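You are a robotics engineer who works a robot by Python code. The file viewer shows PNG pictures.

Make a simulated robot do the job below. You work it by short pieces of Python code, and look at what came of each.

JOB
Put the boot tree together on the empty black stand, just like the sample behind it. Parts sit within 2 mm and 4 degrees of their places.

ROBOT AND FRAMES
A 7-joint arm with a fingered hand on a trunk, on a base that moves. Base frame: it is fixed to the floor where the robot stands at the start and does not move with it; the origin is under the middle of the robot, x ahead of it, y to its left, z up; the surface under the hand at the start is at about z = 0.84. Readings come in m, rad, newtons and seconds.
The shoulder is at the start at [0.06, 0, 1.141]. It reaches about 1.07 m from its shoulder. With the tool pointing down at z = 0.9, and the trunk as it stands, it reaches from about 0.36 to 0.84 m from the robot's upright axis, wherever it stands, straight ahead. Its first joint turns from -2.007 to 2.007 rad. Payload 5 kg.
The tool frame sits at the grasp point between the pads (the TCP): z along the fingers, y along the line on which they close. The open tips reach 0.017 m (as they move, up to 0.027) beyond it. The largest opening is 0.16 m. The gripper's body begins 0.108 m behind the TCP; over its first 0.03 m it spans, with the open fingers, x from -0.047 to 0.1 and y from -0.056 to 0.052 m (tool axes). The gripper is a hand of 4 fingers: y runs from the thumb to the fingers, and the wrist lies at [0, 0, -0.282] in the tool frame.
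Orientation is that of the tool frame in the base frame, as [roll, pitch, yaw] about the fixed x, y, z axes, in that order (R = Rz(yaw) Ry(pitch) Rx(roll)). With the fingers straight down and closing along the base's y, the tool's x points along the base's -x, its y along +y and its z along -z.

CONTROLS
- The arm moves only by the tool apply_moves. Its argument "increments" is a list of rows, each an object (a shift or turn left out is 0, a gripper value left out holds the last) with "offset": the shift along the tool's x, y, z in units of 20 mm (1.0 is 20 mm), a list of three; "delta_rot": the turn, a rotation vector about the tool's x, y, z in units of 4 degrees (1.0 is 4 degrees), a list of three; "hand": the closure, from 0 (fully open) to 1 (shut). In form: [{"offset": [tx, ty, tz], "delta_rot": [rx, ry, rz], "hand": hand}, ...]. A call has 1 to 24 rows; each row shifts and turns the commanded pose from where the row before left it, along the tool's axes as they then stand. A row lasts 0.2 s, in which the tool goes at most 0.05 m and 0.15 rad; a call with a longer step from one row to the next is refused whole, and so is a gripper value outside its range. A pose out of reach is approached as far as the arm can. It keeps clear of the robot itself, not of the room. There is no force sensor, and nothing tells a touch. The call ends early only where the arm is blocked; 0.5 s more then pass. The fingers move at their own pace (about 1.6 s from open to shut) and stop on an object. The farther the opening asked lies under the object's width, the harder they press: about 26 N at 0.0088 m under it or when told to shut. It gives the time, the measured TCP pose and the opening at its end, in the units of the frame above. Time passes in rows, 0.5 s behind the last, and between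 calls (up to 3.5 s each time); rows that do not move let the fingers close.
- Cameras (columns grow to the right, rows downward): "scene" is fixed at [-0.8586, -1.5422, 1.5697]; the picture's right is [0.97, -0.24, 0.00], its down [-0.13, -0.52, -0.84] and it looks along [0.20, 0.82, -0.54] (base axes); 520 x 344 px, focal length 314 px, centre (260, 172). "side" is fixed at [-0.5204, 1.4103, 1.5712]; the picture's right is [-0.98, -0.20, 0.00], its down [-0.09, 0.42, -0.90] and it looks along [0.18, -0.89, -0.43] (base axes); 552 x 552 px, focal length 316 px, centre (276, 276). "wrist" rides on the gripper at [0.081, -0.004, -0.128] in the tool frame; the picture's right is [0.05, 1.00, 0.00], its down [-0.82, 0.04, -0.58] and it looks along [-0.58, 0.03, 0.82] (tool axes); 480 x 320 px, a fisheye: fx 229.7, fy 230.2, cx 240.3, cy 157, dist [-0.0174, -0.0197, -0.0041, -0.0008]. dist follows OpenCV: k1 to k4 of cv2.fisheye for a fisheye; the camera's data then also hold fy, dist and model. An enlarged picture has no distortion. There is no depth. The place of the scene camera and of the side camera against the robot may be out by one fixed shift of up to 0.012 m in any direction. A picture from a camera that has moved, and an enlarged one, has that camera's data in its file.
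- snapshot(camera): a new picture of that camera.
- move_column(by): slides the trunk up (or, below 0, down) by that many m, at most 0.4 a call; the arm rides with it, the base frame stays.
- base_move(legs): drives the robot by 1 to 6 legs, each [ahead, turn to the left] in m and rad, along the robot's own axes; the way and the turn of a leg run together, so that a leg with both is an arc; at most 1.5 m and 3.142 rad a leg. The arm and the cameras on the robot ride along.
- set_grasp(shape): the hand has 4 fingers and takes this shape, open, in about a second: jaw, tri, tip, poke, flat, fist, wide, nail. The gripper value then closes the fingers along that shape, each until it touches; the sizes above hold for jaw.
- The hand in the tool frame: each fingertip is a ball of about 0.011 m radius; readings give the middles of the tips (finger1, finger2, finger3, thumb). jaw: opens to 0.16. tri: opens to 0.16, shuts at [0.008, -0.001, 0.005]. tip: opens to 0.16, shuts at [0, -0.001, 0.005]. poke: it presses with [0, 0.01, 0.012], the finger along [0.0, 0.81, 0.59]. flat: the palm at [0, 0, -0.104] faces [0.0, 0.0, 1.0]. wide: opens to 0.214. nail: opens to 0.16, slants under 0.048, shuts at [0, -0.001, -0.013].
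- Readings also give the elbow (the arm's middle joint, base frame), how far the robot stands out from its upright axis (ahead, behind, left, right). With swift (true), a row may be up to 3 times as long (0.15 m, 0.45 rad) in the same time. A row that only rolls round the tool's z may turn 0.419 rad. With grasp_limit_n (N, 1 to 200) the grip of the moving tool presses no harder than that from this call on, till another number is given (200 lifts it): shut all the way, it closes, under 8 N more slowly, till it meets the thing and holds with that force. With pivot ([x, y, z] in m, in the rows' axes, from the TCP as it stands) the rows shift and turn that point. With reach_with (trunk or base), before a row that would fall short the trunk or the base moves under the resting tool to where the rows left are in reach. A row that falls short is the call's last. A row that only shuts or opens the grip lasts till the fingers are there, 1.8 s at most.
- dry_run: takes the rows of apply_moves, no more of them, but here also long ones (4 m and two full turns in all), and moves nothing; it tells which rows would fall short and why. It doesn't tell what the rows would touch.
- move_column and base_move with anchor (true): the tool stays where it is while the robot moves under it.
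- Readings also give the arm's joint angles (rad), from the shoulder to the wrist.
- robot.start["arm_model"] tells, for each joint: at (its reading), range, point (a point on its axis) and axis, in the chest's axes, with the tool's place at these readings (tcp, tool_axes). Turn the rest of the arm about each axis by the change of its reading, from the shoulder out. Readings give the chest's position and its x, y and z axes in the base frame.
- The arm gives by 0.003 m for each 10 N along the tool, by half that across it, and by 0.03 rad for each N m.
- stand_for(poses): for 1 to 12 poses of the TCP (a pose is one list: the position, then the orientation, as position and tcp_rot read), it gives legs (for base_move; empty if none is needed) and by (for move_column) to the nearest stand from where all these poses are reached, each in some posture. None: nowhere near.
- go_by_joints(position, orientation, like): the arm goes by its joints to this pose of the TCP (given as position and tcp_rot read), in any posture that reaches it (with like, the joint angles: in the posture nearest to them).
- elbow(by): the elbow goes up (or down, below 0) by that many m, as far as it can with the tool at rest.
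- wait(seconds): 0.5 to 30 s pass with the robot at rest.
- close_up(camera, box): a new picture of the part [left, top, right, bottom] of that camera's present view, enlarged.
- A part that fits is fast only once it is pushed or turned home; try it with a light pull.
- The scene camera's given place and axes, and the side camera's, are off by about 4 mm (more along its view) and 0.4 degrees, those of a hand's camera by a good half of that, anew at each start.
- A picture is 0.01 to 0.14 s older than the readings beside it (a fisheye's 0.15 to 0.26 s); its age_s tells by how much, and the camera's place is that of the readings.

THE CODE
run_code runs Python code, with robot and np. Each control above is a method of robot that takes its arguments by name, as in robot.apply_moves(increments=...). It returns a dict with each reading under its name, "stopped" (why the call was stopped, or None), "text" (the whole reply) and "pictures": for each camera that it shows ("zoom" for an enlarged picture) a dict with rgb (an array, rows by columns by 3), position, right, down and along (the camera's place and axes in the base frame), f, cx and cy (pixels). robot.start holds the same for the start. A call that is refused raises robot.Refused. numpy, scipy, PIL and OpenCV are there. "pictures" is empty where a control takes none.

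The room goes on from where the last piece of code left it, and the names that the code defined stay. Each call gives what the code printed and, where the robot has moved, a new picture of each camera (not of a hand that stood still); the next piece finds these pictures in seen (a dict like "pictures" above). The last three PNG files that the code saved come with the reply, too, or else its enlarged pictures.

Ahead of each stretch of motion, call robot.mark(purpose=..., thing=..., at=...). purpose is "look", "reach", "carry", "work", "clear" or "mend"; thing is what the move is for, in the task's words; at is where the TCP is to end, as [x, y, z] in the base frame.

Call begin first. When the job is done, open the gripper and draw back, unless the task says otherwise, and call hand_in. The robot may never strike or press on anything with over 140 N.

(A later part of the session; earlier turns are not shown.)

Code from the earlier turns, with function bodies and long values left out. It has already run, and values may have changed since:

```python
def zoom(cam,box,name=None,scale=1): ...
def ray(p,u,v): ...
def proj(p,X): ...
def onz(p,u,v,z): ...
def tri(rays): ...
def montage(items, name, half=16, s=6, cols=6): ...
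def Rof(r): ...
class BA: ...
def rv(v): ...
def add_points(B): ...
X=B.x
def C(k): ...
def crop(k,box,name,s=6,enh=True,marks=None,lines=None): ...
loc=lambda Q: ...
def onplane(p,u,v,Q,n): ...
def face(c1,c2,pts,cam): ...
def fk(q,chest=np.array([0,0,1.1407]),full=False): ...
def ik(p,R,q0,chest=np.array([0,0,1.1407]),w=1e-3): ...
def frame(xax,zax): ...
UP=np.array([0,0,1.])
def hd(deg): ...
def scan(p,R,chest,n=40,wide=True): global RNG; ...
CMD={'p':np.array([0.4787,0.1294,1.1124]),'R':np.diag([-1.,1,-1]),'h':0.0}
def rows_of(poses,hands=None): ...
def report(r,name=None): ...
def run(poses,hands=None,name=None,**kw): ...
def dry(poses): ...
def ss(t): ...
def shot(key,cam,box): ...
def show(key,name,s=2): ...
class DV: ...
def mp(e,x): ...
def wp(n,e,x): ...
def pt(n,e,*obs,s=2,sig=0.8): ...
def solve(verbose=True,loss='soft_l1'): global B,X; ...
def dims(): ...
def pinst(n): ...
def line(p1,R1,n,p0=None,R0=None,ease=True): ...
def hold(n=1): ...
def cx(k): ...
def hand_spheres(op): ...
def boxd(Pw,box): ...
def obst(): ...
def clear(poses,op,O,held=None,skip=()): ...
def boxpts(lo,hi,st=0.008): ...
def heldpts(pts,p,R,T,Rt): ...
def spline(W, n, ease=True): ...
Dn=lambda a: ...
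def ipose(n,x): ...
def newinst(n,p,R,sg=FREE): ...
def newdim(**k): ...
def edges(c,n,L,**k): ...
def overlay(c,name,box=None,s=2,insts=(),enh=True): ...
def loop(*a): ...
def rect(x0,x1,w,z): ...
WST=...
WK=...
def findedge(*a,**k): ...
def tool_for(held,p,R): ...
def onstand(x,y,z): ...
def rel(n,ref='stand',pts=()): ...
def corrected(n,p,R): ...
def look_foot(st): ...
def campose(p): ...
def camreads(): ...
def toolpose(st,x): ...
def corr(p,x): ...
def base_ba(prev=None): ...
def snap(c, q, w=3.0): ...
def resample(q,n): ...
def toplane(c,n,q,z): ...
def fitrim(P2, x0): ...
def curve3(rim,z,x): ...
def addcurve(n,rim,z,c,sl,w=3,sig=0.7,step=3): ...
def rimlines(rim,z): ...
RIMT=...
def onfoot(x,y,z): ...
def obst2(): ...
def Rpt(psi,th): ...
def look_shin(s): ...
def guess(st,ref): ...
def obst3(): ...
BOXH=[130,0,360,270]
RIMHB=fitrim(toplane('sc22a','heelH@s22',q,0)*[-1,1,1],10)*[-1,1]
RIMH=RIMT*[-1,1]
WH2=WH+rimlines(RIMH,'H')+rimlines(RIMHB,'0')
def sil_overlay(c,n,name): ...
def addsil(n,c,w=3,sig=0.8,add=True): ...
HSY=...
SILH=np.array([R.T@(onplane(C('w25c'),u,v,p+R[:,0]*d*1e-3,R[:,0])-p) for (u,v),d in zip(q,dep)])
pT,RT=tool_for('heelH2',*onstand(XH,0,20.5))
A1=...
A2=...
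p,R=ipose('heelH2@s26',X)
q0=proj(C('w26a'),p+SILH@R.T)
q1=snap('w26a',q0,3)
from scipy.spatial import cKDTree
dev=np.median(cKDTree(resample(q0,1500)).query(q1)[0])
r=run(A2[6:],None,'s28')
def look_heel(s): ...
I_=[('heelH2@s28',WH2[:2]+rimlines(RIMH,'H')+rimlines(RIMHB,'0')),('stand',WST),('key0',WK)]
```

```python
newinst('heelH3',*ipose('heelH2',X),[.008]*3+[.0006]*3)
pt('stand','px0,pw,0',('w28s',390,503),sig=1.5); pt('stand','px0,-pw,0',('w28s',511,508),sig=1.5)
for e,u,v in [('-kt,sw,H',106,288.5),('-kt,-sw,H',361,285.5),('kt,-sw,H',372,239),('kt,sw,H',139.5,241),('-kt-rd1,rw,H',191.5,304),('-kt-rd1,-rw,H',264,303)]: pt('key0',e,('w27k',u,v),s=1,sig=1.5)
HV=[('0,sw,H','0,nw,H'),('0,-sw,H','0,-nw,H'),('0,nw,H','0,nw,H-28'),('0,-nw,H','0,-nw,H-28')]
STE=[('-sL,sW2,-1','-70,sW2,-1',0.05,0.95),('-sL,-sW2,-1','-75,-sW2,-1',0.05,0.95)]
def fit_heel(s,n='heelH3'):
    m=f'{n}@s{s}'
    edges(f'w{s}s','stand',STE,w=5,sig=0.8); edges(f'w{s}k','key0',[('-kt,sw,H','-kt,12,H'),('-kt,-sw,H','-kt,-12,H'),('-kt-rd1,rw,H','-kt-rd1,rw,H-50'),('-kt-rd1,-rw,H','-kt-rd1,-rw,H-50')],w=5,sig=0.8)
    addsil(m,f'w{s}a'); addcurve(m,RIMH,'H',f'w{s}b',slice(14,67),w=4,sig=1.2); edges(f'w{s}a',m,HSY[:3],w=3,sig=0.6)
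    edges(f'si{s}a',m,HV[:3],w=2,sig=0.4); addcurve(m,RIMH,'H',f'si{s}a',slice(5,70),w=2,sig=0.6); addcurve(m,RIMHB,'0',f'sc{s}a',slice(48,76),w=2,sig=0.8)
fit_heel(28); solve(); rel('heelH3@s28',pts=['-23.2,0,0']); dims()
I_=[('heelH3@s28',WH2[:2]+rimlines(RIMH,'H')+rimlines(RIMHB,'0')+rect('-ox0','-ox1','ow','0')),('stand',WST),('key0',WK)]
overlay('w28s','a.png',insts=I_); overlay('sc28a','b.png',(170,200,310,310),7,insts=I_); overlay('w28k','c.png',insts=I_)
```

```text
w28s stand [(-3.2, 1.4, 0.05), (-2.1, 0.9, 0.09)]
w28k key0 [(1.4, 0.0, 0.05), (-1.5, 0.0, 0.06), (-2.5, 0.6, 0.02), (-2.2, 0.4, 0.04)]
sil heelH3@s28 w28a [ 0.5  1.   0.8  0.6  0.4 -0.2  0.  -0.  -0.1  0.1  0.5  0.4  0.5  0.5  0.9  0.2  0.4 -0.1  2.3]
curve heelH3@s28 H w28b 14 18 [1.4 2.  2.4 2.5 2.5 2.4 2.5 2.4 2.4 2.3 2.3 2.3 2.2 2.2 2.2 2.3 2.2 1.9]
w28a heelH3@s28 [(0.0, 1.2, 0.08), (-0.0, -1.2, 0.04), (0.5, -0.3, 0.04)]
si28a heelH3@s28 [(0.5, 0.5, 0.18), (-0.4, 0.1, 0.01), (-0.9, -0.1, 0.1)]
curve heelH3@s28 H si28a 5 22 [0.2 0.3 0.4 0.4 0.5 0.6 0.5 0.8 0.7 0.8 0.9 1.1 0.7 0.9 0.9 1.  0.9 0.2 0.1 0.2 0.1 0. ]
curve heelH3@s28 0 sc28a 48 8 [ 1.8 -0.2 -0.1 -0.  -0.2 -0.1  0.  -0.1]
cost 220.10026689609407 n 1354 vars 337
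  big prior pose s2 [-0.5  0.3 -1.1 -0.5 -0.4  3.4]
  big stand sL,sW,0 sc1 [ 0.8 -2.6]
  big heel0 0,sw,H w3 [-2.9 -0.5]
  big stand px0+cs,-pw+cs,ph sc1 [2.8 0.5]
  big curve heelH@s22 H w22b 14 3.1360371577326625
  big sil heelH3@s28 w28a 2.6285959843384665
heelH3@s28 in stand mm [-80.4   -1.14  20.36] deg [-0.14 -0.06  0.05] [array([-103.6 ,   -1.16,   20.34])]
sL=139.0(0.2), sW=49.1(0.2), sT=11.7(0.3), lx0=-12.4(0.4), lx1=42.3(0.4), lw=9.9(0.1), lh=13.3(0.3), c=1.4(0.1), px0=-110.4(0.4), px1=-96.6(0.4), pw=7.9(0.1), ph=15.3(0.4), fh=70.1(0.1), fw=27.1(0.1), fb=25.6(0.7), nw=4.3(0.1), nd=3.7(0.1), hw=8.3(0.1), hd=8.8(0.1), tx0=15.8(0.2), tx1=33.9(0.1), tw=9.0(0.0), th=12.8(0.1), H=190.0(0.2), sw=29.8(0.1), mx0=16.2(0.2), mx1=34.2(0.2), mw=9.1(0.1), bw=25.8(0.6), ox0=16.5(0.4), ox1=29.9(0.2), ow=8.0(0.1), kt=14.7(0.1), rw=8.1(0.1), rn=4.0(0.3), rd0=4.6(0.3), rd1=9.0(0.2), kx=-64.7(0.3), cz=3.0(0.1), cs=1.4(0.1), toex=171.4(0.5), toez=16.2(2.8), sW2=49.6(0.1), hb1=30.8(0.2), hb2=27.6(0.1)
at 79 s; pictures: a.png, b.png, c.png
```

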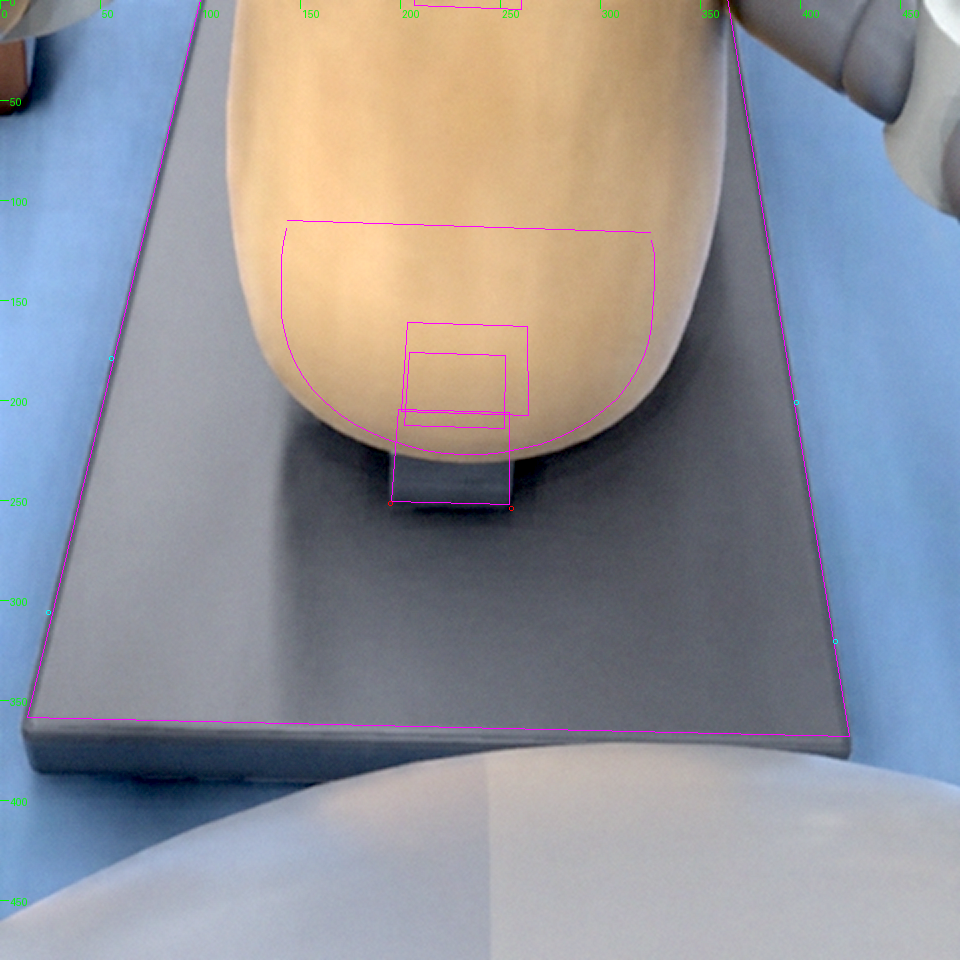

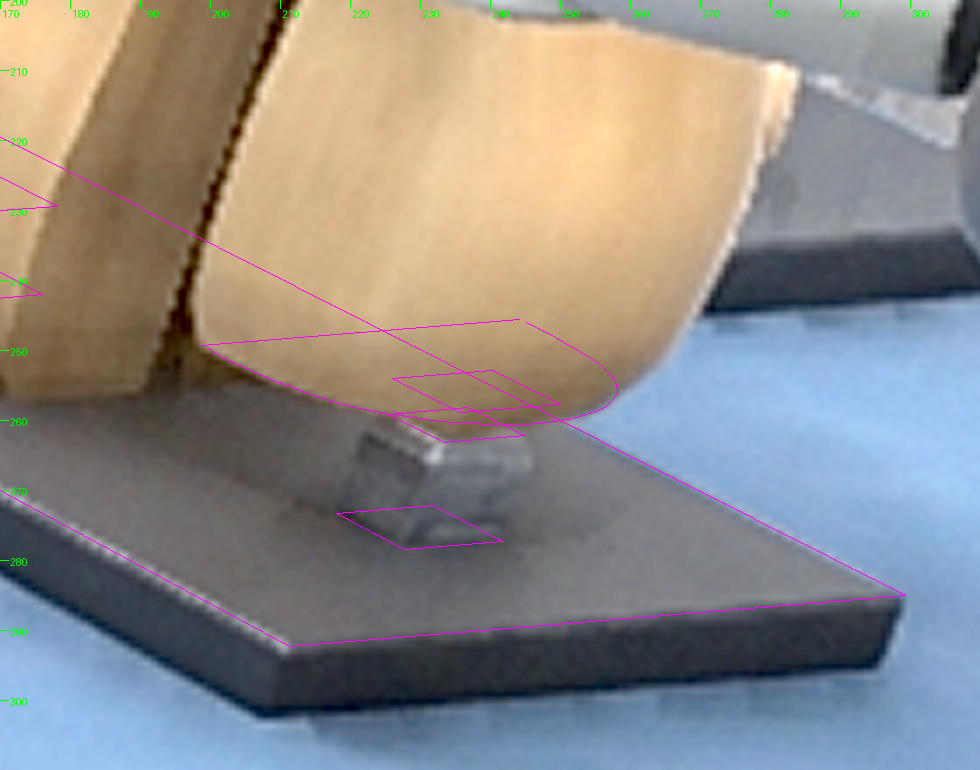

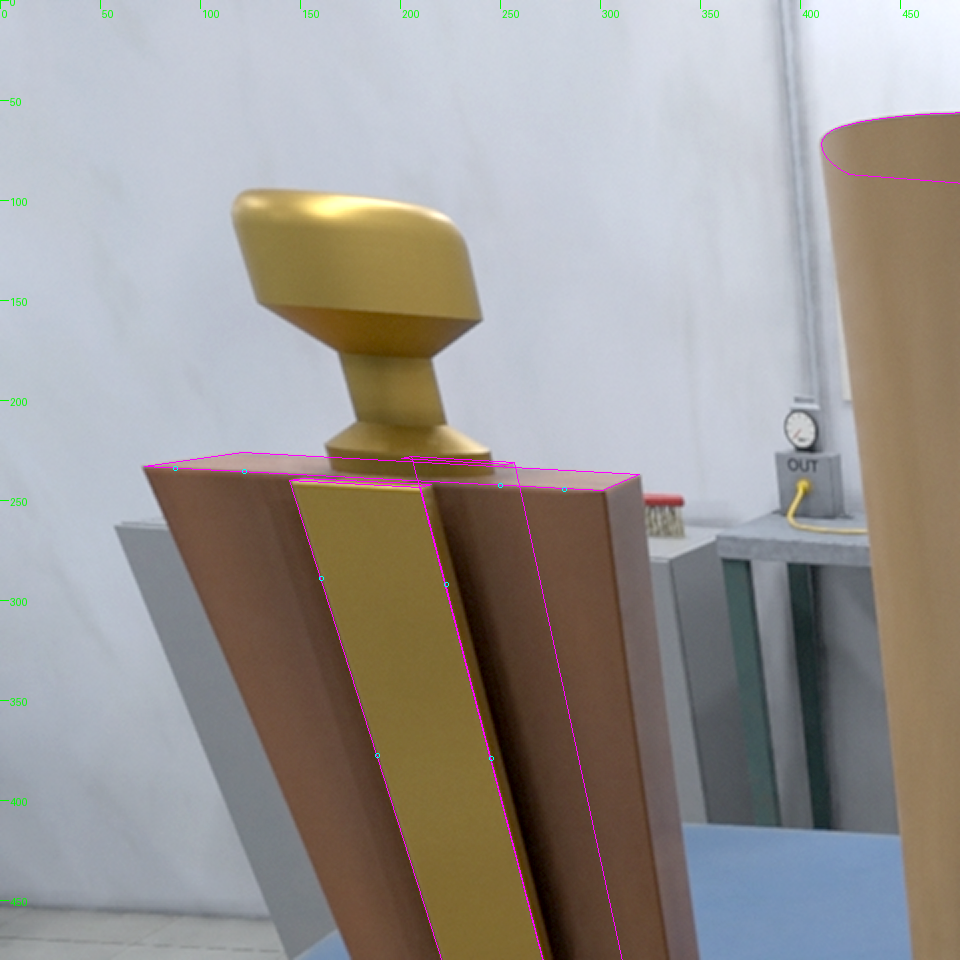

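```python
p1,R1=corrected('heelH3@s28',*onstand(-80.3,-0.15,16.8))
r=run(line(p1,CMD['R'],2,ease=False),None,'s29'); guess('s29','s28')
```

```text
t 80.0 stopped None pos [0.6995, -0.0983, 0.975] meas-cmd mm [1.7 0.2 0. ] mrad [ 0.8 -1.5 -0. ] open 0.0481
 q [0.703, 1.398, 0.377, 0.833, 0.098, 2.286, -1.466] elbow [0.3664, -0.2374, 1.1729] chest [0.0006, 0.0009, 1.1416]
 tips [[0.0298, 0.0332, 0.0056], [-0.0001, 0.0307, 0.0068], [-0.0298, 0.0313, 0.0056], [-0.0002, -0.0393, 0.0035]]
 fk-cmd [0.9 1.  1.7] [ 0.8 -4.4 -1.7]
at 80 s; pictures: scene, wrist, side
```

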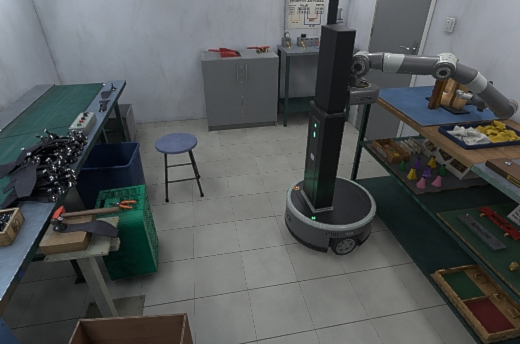

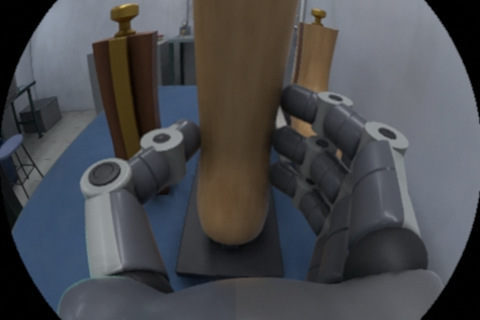

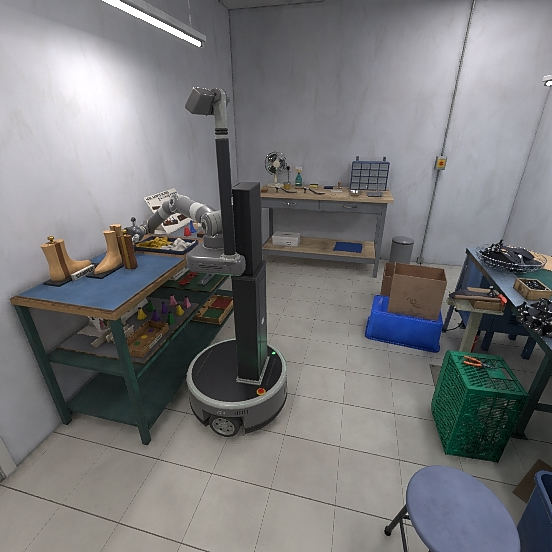

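```python
look_heel(29); fit_heel(29); solve(False); rel('heelH3@s29',pts=['-23.2,0,0'])
I_=[('heelH3@s29',WH2[:2]+rimlines(RIMH,'H')+rimlines(RIMHB,'0')+rect('-ox0','-ox1','ow','0')),('stand',WST),('key0',WK)]
overlay('w29s','a.png',insts=I_); overlay('sc29a','b.png',(170,200,400,344),4.5,insts=I_[:1])
```

```text
w29s stand [(-0.7, 1.0, 0.04), (-1.5, 0.8, 0.09)]
w29k key0 [(3.7, -0.0, 0.02), (-3.6, -0.1, 0.08), (0.0, -0.1, 0.03), (-5.0, 0.2, 0.07)]
sil heelH3@s29 w29a [ 0.1  0.9  0.7  0.5  0.4 -0.2  0.  -0.1 -0.2  0.1  0.4  0.1  0.2  0.1  0.6 -0.   0.2 -0.3 -0.7 -1.8]
curve heelH3@s29 H w29b 14 18 [ 0.6 -0.2  0.   0.1  0.1  0.1  0.1  0.  -0.  -0.   0.1 -0.  -0.1 -0.2 -0.1 -0.1 -0.2 -0.3]
w29a heelH3@s29 [(0.0, 1.2, 0.07), (0.1, -1.2, 0.01), (0.2, -0.3, 0.04)]
si29a heelH3@s29 [(0.6, 2.6, 0.57), (0.3, 0.1, 0.07), (-0.6, -0.1, 0.21)]
curve heelH3@s29 H si29a 5 22 [-0.6 -0.3 -0.4 -0.3 -0.2 -0.2 -0.1 -0.  -0.1 -0.4 -0.2 -0.1 -0.1  0.2  0.1  0.1  0.2  0.3  0.1  0.5  0.6  0.5]
curve heelH3@s29 0 sc29a 48 9 [0.5 0.9 0.4 0.5 0.  0.3 0.4 0.6 0.6]
heelH3@s29 in stand mm [-80.07  -0.46  16.93] deg [-0.12 -0.15  0.14] [array([-103.27,   -0.51,   16.87])]
at 80 s; pictures: a.png, b.png
```

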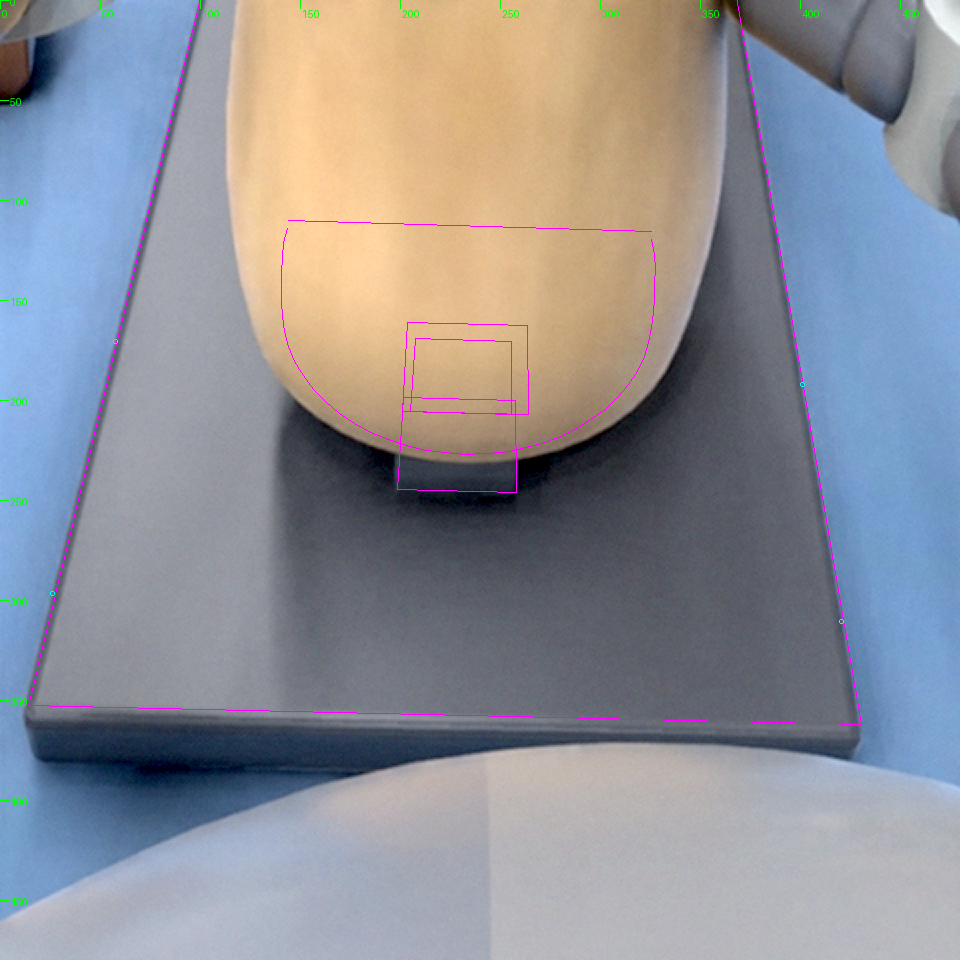

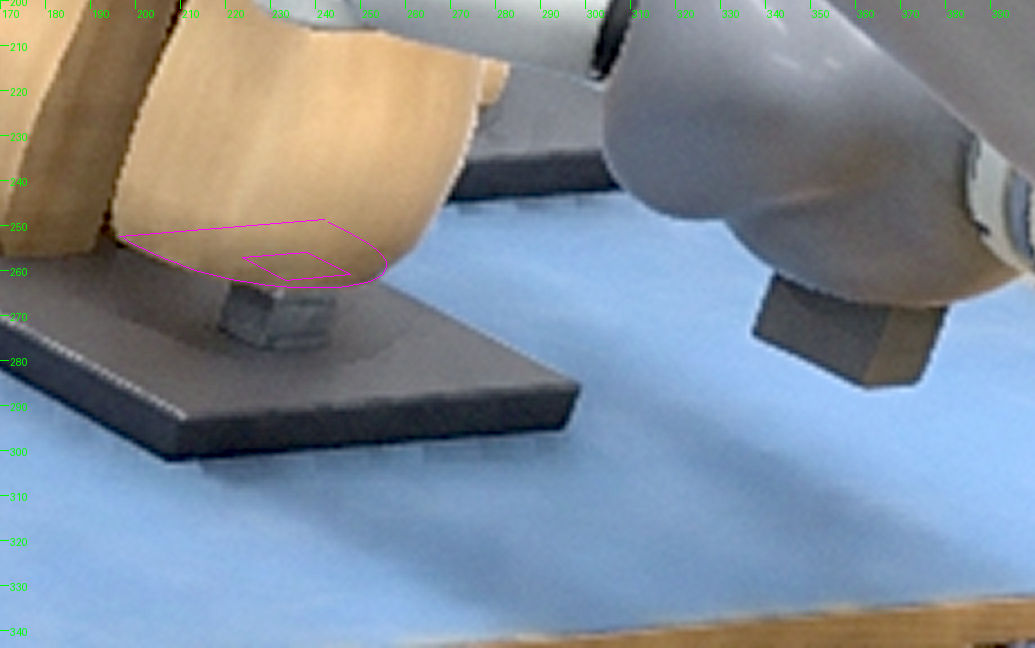

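```python
shot('scW','scene',[445,80,520,150]); shot('siW','side',[125,195,195,265]); show('scW','a.png'); show('siW','b.png')
```

```text
at 80 s; pictures: a.png, b.png
```

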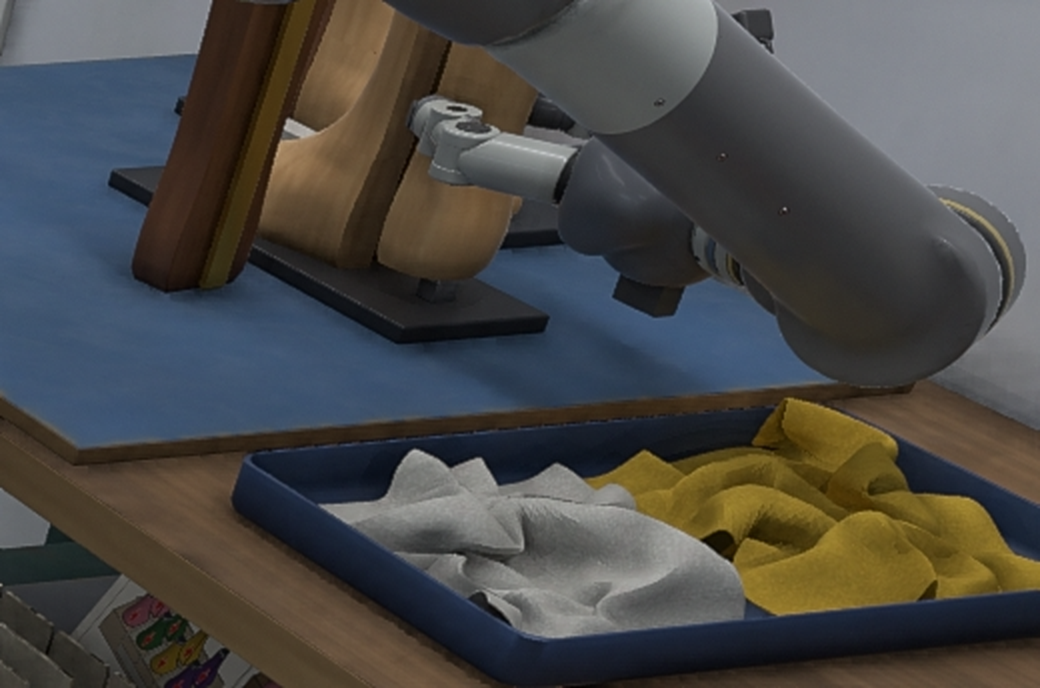

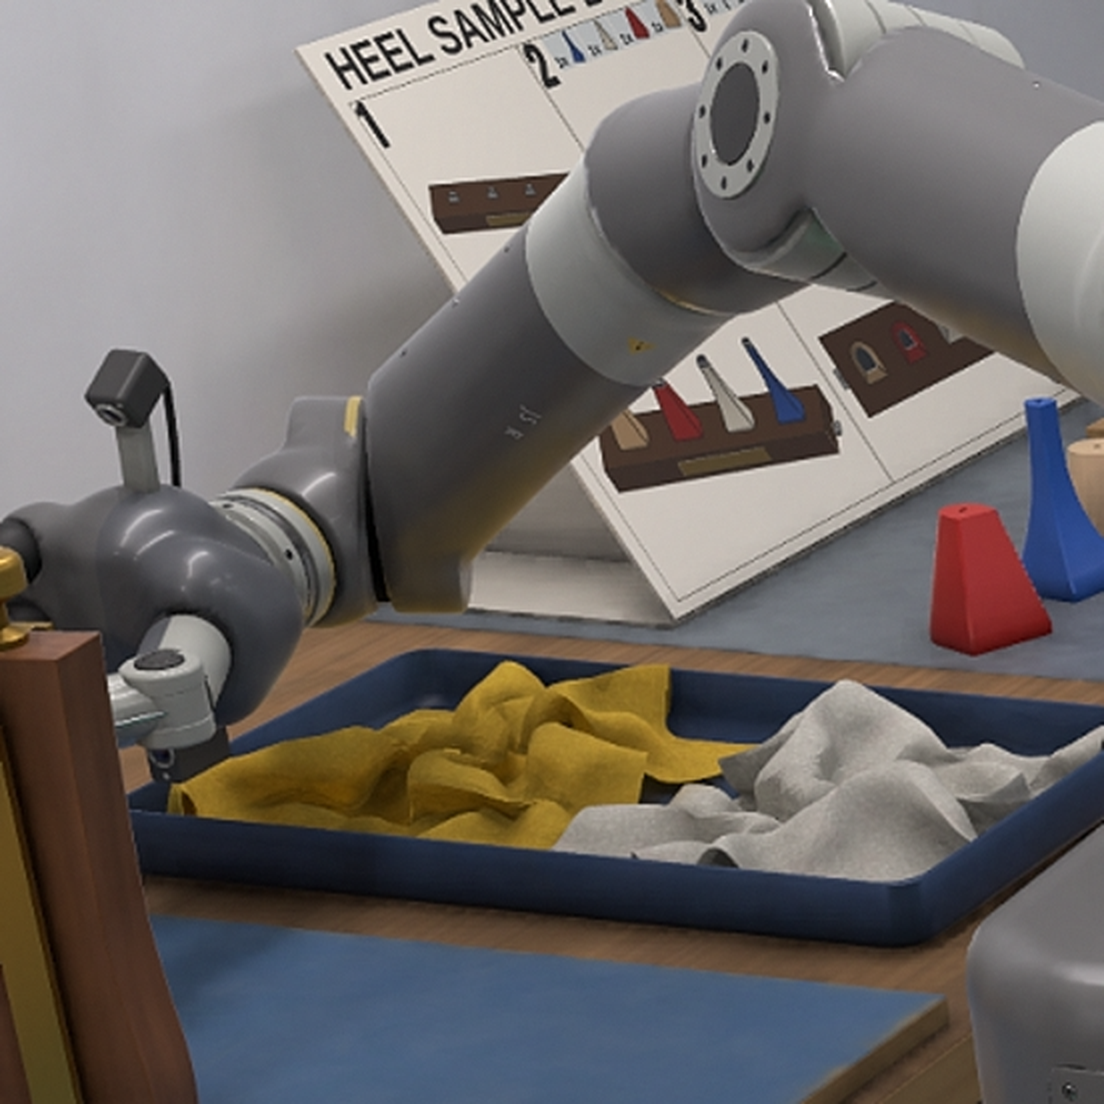

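```python
ps,Rs=ipose('stand',X); R1=CMD['R'].copy(); p1=CMD['p']+Rs@np.array([-0.0002,0.0003,0]); seatH=p1-UP*0.0169
r=run([(p1-UP*d*1e-3,R1) for d in(1,2.5,4.5,7,9.5,12,14.5,17,18.8)],None,'s30'); guess('s30','s29')
```

```text
t 82.0 stopped None pos [0.6975, -0.0998, 0.9576] meas-cmd mm [ 0.  -1.1  1.4] mrad [ 2.3 -3.5 -2. ] open 0.0482
 q [0.7, 1.44, 0.379, 0.796, 0.082, 2.293, -1.475] elbow [0.3665, -0.2396, 1.1566] chest [0.0, 0.001, 1.1417]
 tips [[0.0298, 0.0332, 0.0056], [-0.0001, 0.0307, 0.0068], [-0.0298, 0.0313, 0.0056], [-0.0002, -0.0393, 0.0035]]
 fk-cmd [ 0.1 -0.   2.5] [ 2.1 -2.3 -2.1]
at 82 s; pictures: scene, wrist, side
```

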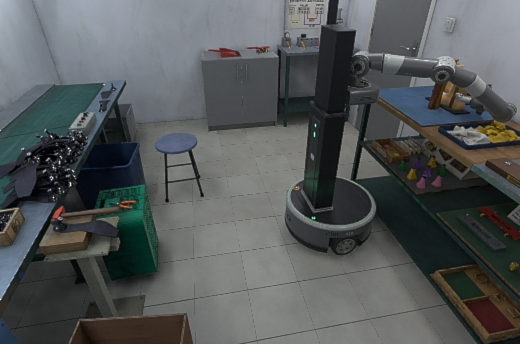

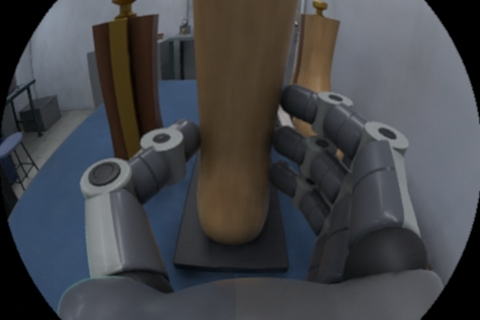

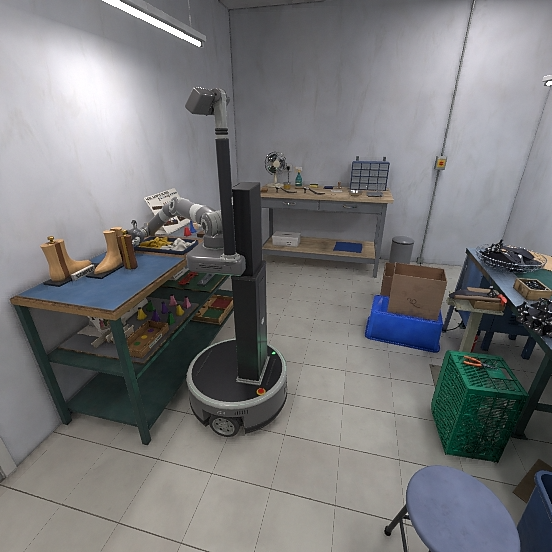

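```python
look_heel(30); newinst('heelS',*onstand(-80.2,0,0),[.02]*3+[.001]*3)
edges('si30a','heelS',HV[:2],w=3,add=False); addsil('heelH3@s30','w30a',add=False)
I_=[('heelS',WH2[1:2]+rimlines(RIMH,'H')+rimlines(RIMHB,'0')[20:]),('shinS',rimlines(RIMT,'H-fh'))]
overlay('w30s','a.png'); overlay('sc30a','b.png',(150,200,330,320),6,insts=I_); overlay('si30a','c.png',(110,130,330,260),5,insts=I_)
```

```text
si30a heelS [(0.7, 0.5, 0.17), (-0.5, -0.0, 0.03)]
sil heelH3@s30 w30a [ 0.8  0.9  0.8  0.5  0.3  0.6  1.9 -0.2 -0.1  0.1  0.5  0.3  0.2  0.7  0.5  0.4  0.   0.1 -1.1 -1.7]
at 82 s; pictures: a.png, b.png, c.png
```

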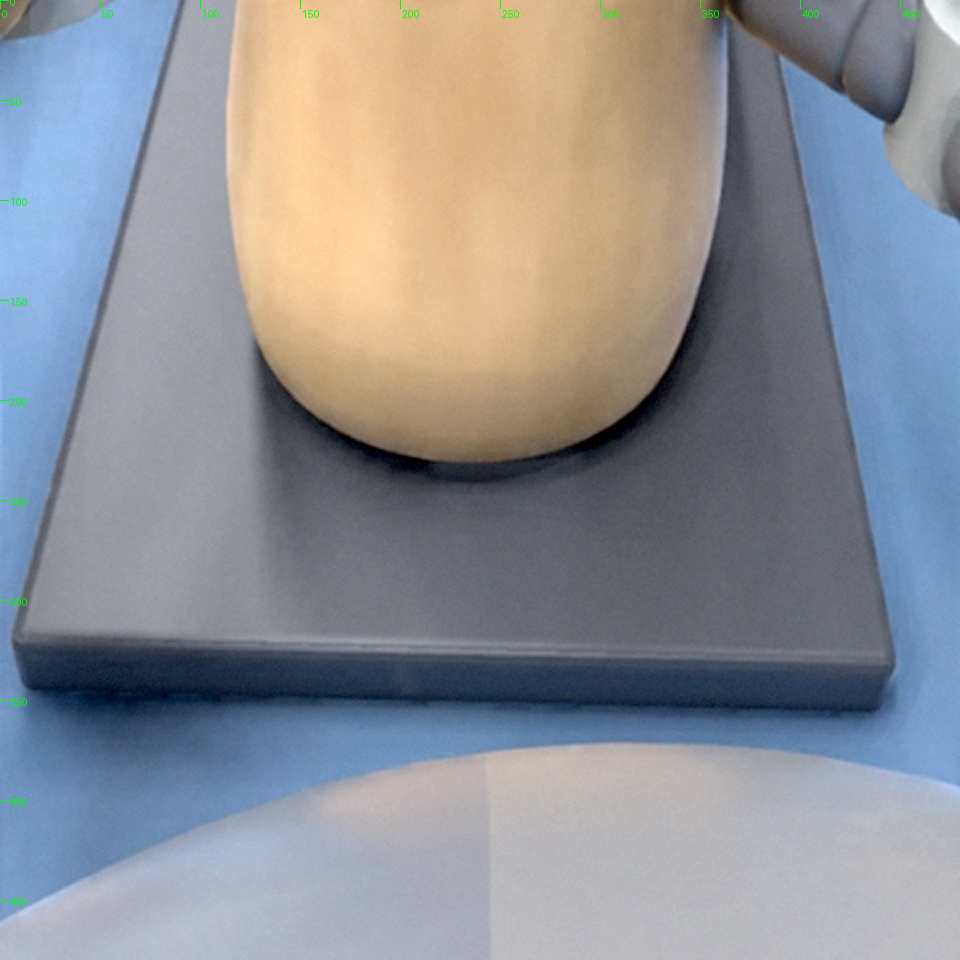

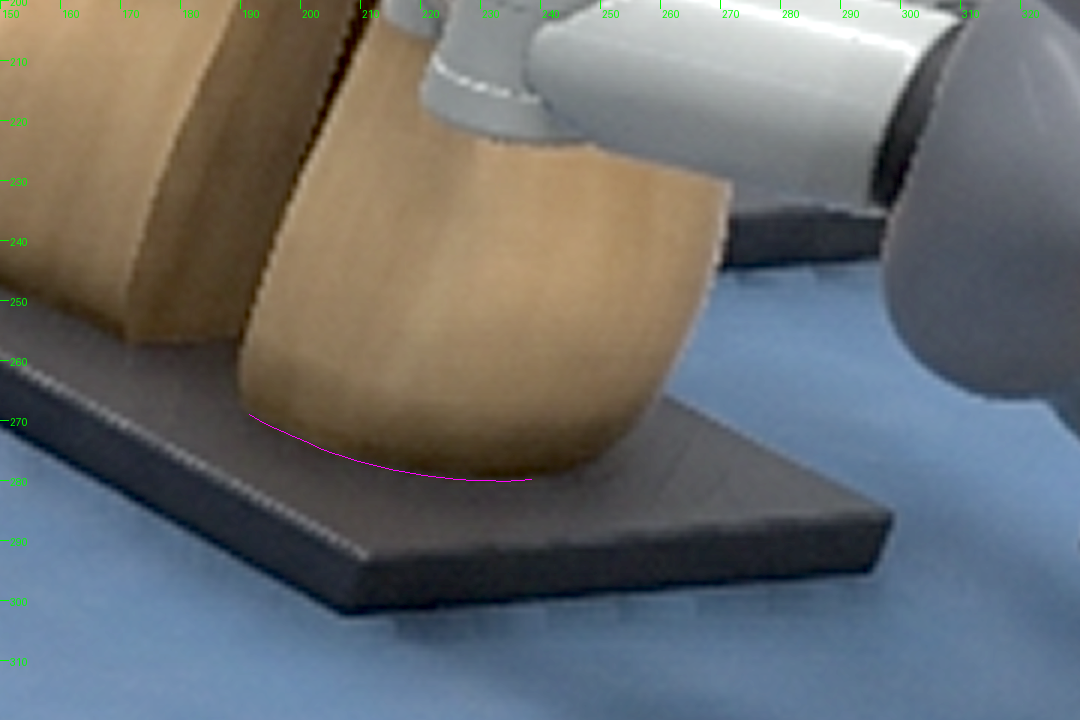

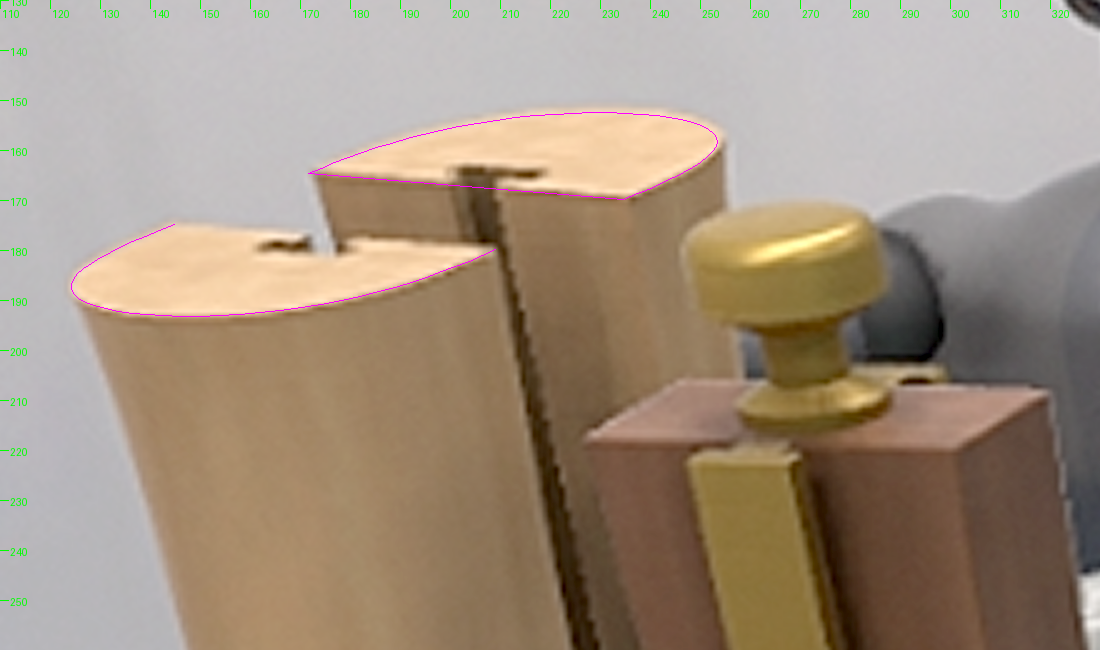

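```python
R1=CMD['R'].copy(); ps,Rs=ipose('stand',X); back=-Rs[:,0]
O=obst3(); del O['heel']; O['tray']=[(np.zeros(3),np.eye(3),[0.39,-0.52,0.84],[0.76,-0.26,0.885])]
O['heelS']=[(*ipose('heelS',X),[-.042,-.03,.07],[0,.03,.19]),(*ipose('heelS',X),[-.047,-.032,0],[0,.032,.07])]
sv=dict(CMD); CMD['p']=seatH
A=spline([(0.55,seatH+back*0.045+UP*0.008,R1),(1,seatH+back*0.075+UP*0.06+[-0.01,0,0],Rpt(83,-78))],7); clear(A,0.08,O); CMD.update(sv)
robot.mark(purpose='work',thing='back piece of the boot tree',at=[float(a) for a in seatH])
r=run([(seatH-UP*0.0035,R1),(seatH-UP*0.004,R1),(seatH-UP*0.001,R1)],None,None)
robot.mark(purpose='clear',thing='back piece of the boot tree',at=[float(a) for a in A[-1][0]])
r=run([(seatH,R1),(seatH,R1)]+A,[0.5]*9,'s31'); X['pose s31']=np.zeros(6)
shot('w31a','wrist',[150,0,330,260])
robot.mark(purpose='reach',thing='key of the boot tree',at=[0.592,-0.016,1.034])
r=robot.set_grasp(shape='tip'); report(r,'s32'); X['pose s32']=np.zeros(6)
```

```text
hand-key 58@0; hand-stand 54@0; hand-pegs 57@0; hand-tray 7@1; hand-table 40@0; hand-foot 40@0; hand-shinS 37@0; hand-heelS 6@1
t 82.8 stopped None pos [0.6976, -0.0998, 0.9576] meas-cmd mm [ 0.1 -1.1  0.5] mrad [ 1.9 -3.  -3. ] open 0.0482
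 q [0.7, 1.44, 0.379, 0.796, 0.082, 2.293, -1.475] elbow [0.3665, -0.2396, 1.1566] chest [0.0001, 0.0009, 1.1415]
 tips [[0.0304, 0.0322, 0.0057], [-0.0001, 0.0307, 0.0068], [-0.0298, 0.0313, 0.0056], [-0.0002, -0.0393, 0.0035]]
 fk-cmd [ 0.2 -0.1  1.4] [ 2.1 -2.3 -2.1]
t 85.2 stopped None pos [0.6836, -0.1733, 1.0176] meas-cmd mm [-0.1  0.3 -0.5] mrad [ 1.5 -1.3 -2.1] open 0.079
 q [0.77, 1.257, 0.295, 0.846, 0.047, 2.271, -1.407] elbow [0.3424, -0.2569, 1.2312] chest [0.0011, 0.0001, 1.1471]
 tips [[0.0309, 0.0502, 0.0062], [0.0007, 0.0495, 0.0056], [-0.0299, 0.0501, 0.0059], [-0.0005, -0.0518, 0.004]]
 fk-cmd [ 1.2 -0.3 -0.3] [ 0.2 -0.6 -1.1]
t 86.1 stopped None pos [0.6839, -0.1734, 1.0171] meas-cmd mm [ 0.2  0.2 -1. ] mrad [ 2.4 -1.9 -0.1] open 0.1603
 q [0.77, 1.26, 0.297, 0.843, 0.047, 2.272, -1.408] elbow [0.3377, -0.2556, 1.2296] chest [0.0012, -0.0001, 1.1471]
 tips [[0.0299, 0.1201, -0.0121], [0.0004, 0.0897, 0.007], [-0.0298, 0.1191, -0.01], [0.0007, -0.0889, 0.006]]
 fk-cmd [ 1.8 -0.2 -0.5] [ 2.6 -2.6 -1.1]
at 86 s; pictures: scene, wrist, side, 230_zoom.png
```

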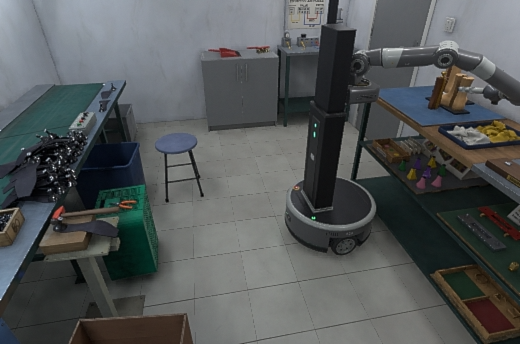

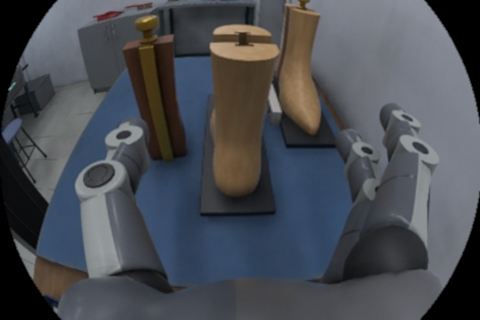

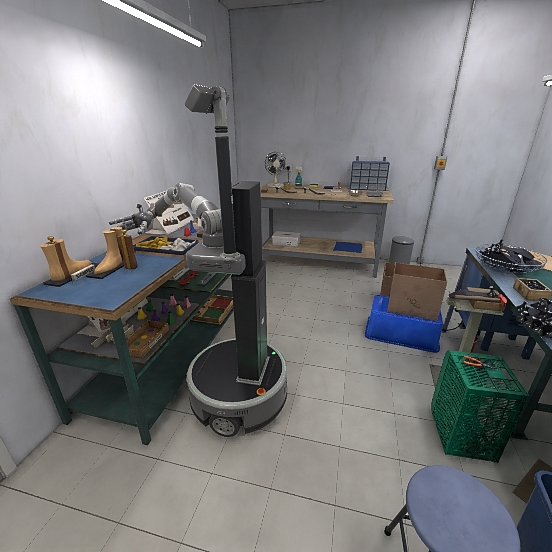

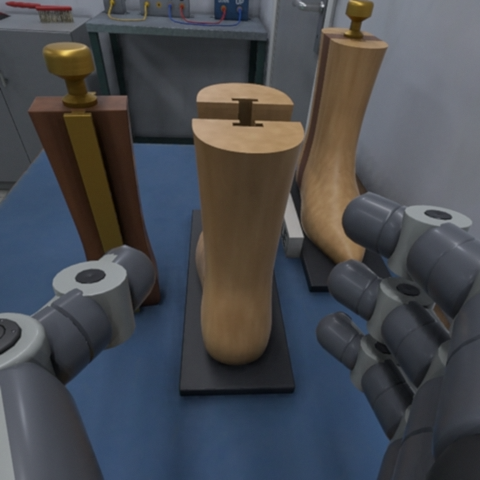

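```python
shot('w32t','wrist',[204,8,284,80]); shot('w32k','wrist',[135,115,200,175]); shot('w32n','wrist',[110,5,190,85]); shot('w32s','wrist',[190,140,290,230])
shot('sc32a','scene',[420,64,507,122]); shot('si32a','side',[85,205,165,285])
WTOP=lambda n,s,z:[(f'0,sw,{z}',f'0,nw,{z}'),(f'0,-sw,{z}',f'0,-nw,{z}')]+rect(f'{s}nd',f'{s}hd','hw',z)
overlay('w32t','a.png',insts=[('heelS',WTOP(0,'-','H')),('shinS',WTOP(0,'','H-fh'))]); crop('w32t',(140,190,340,330),'b.png',5); overlay('w32k','c.png')
```

```text
at 86 s; pictures: a.png, b.png, c.png
```

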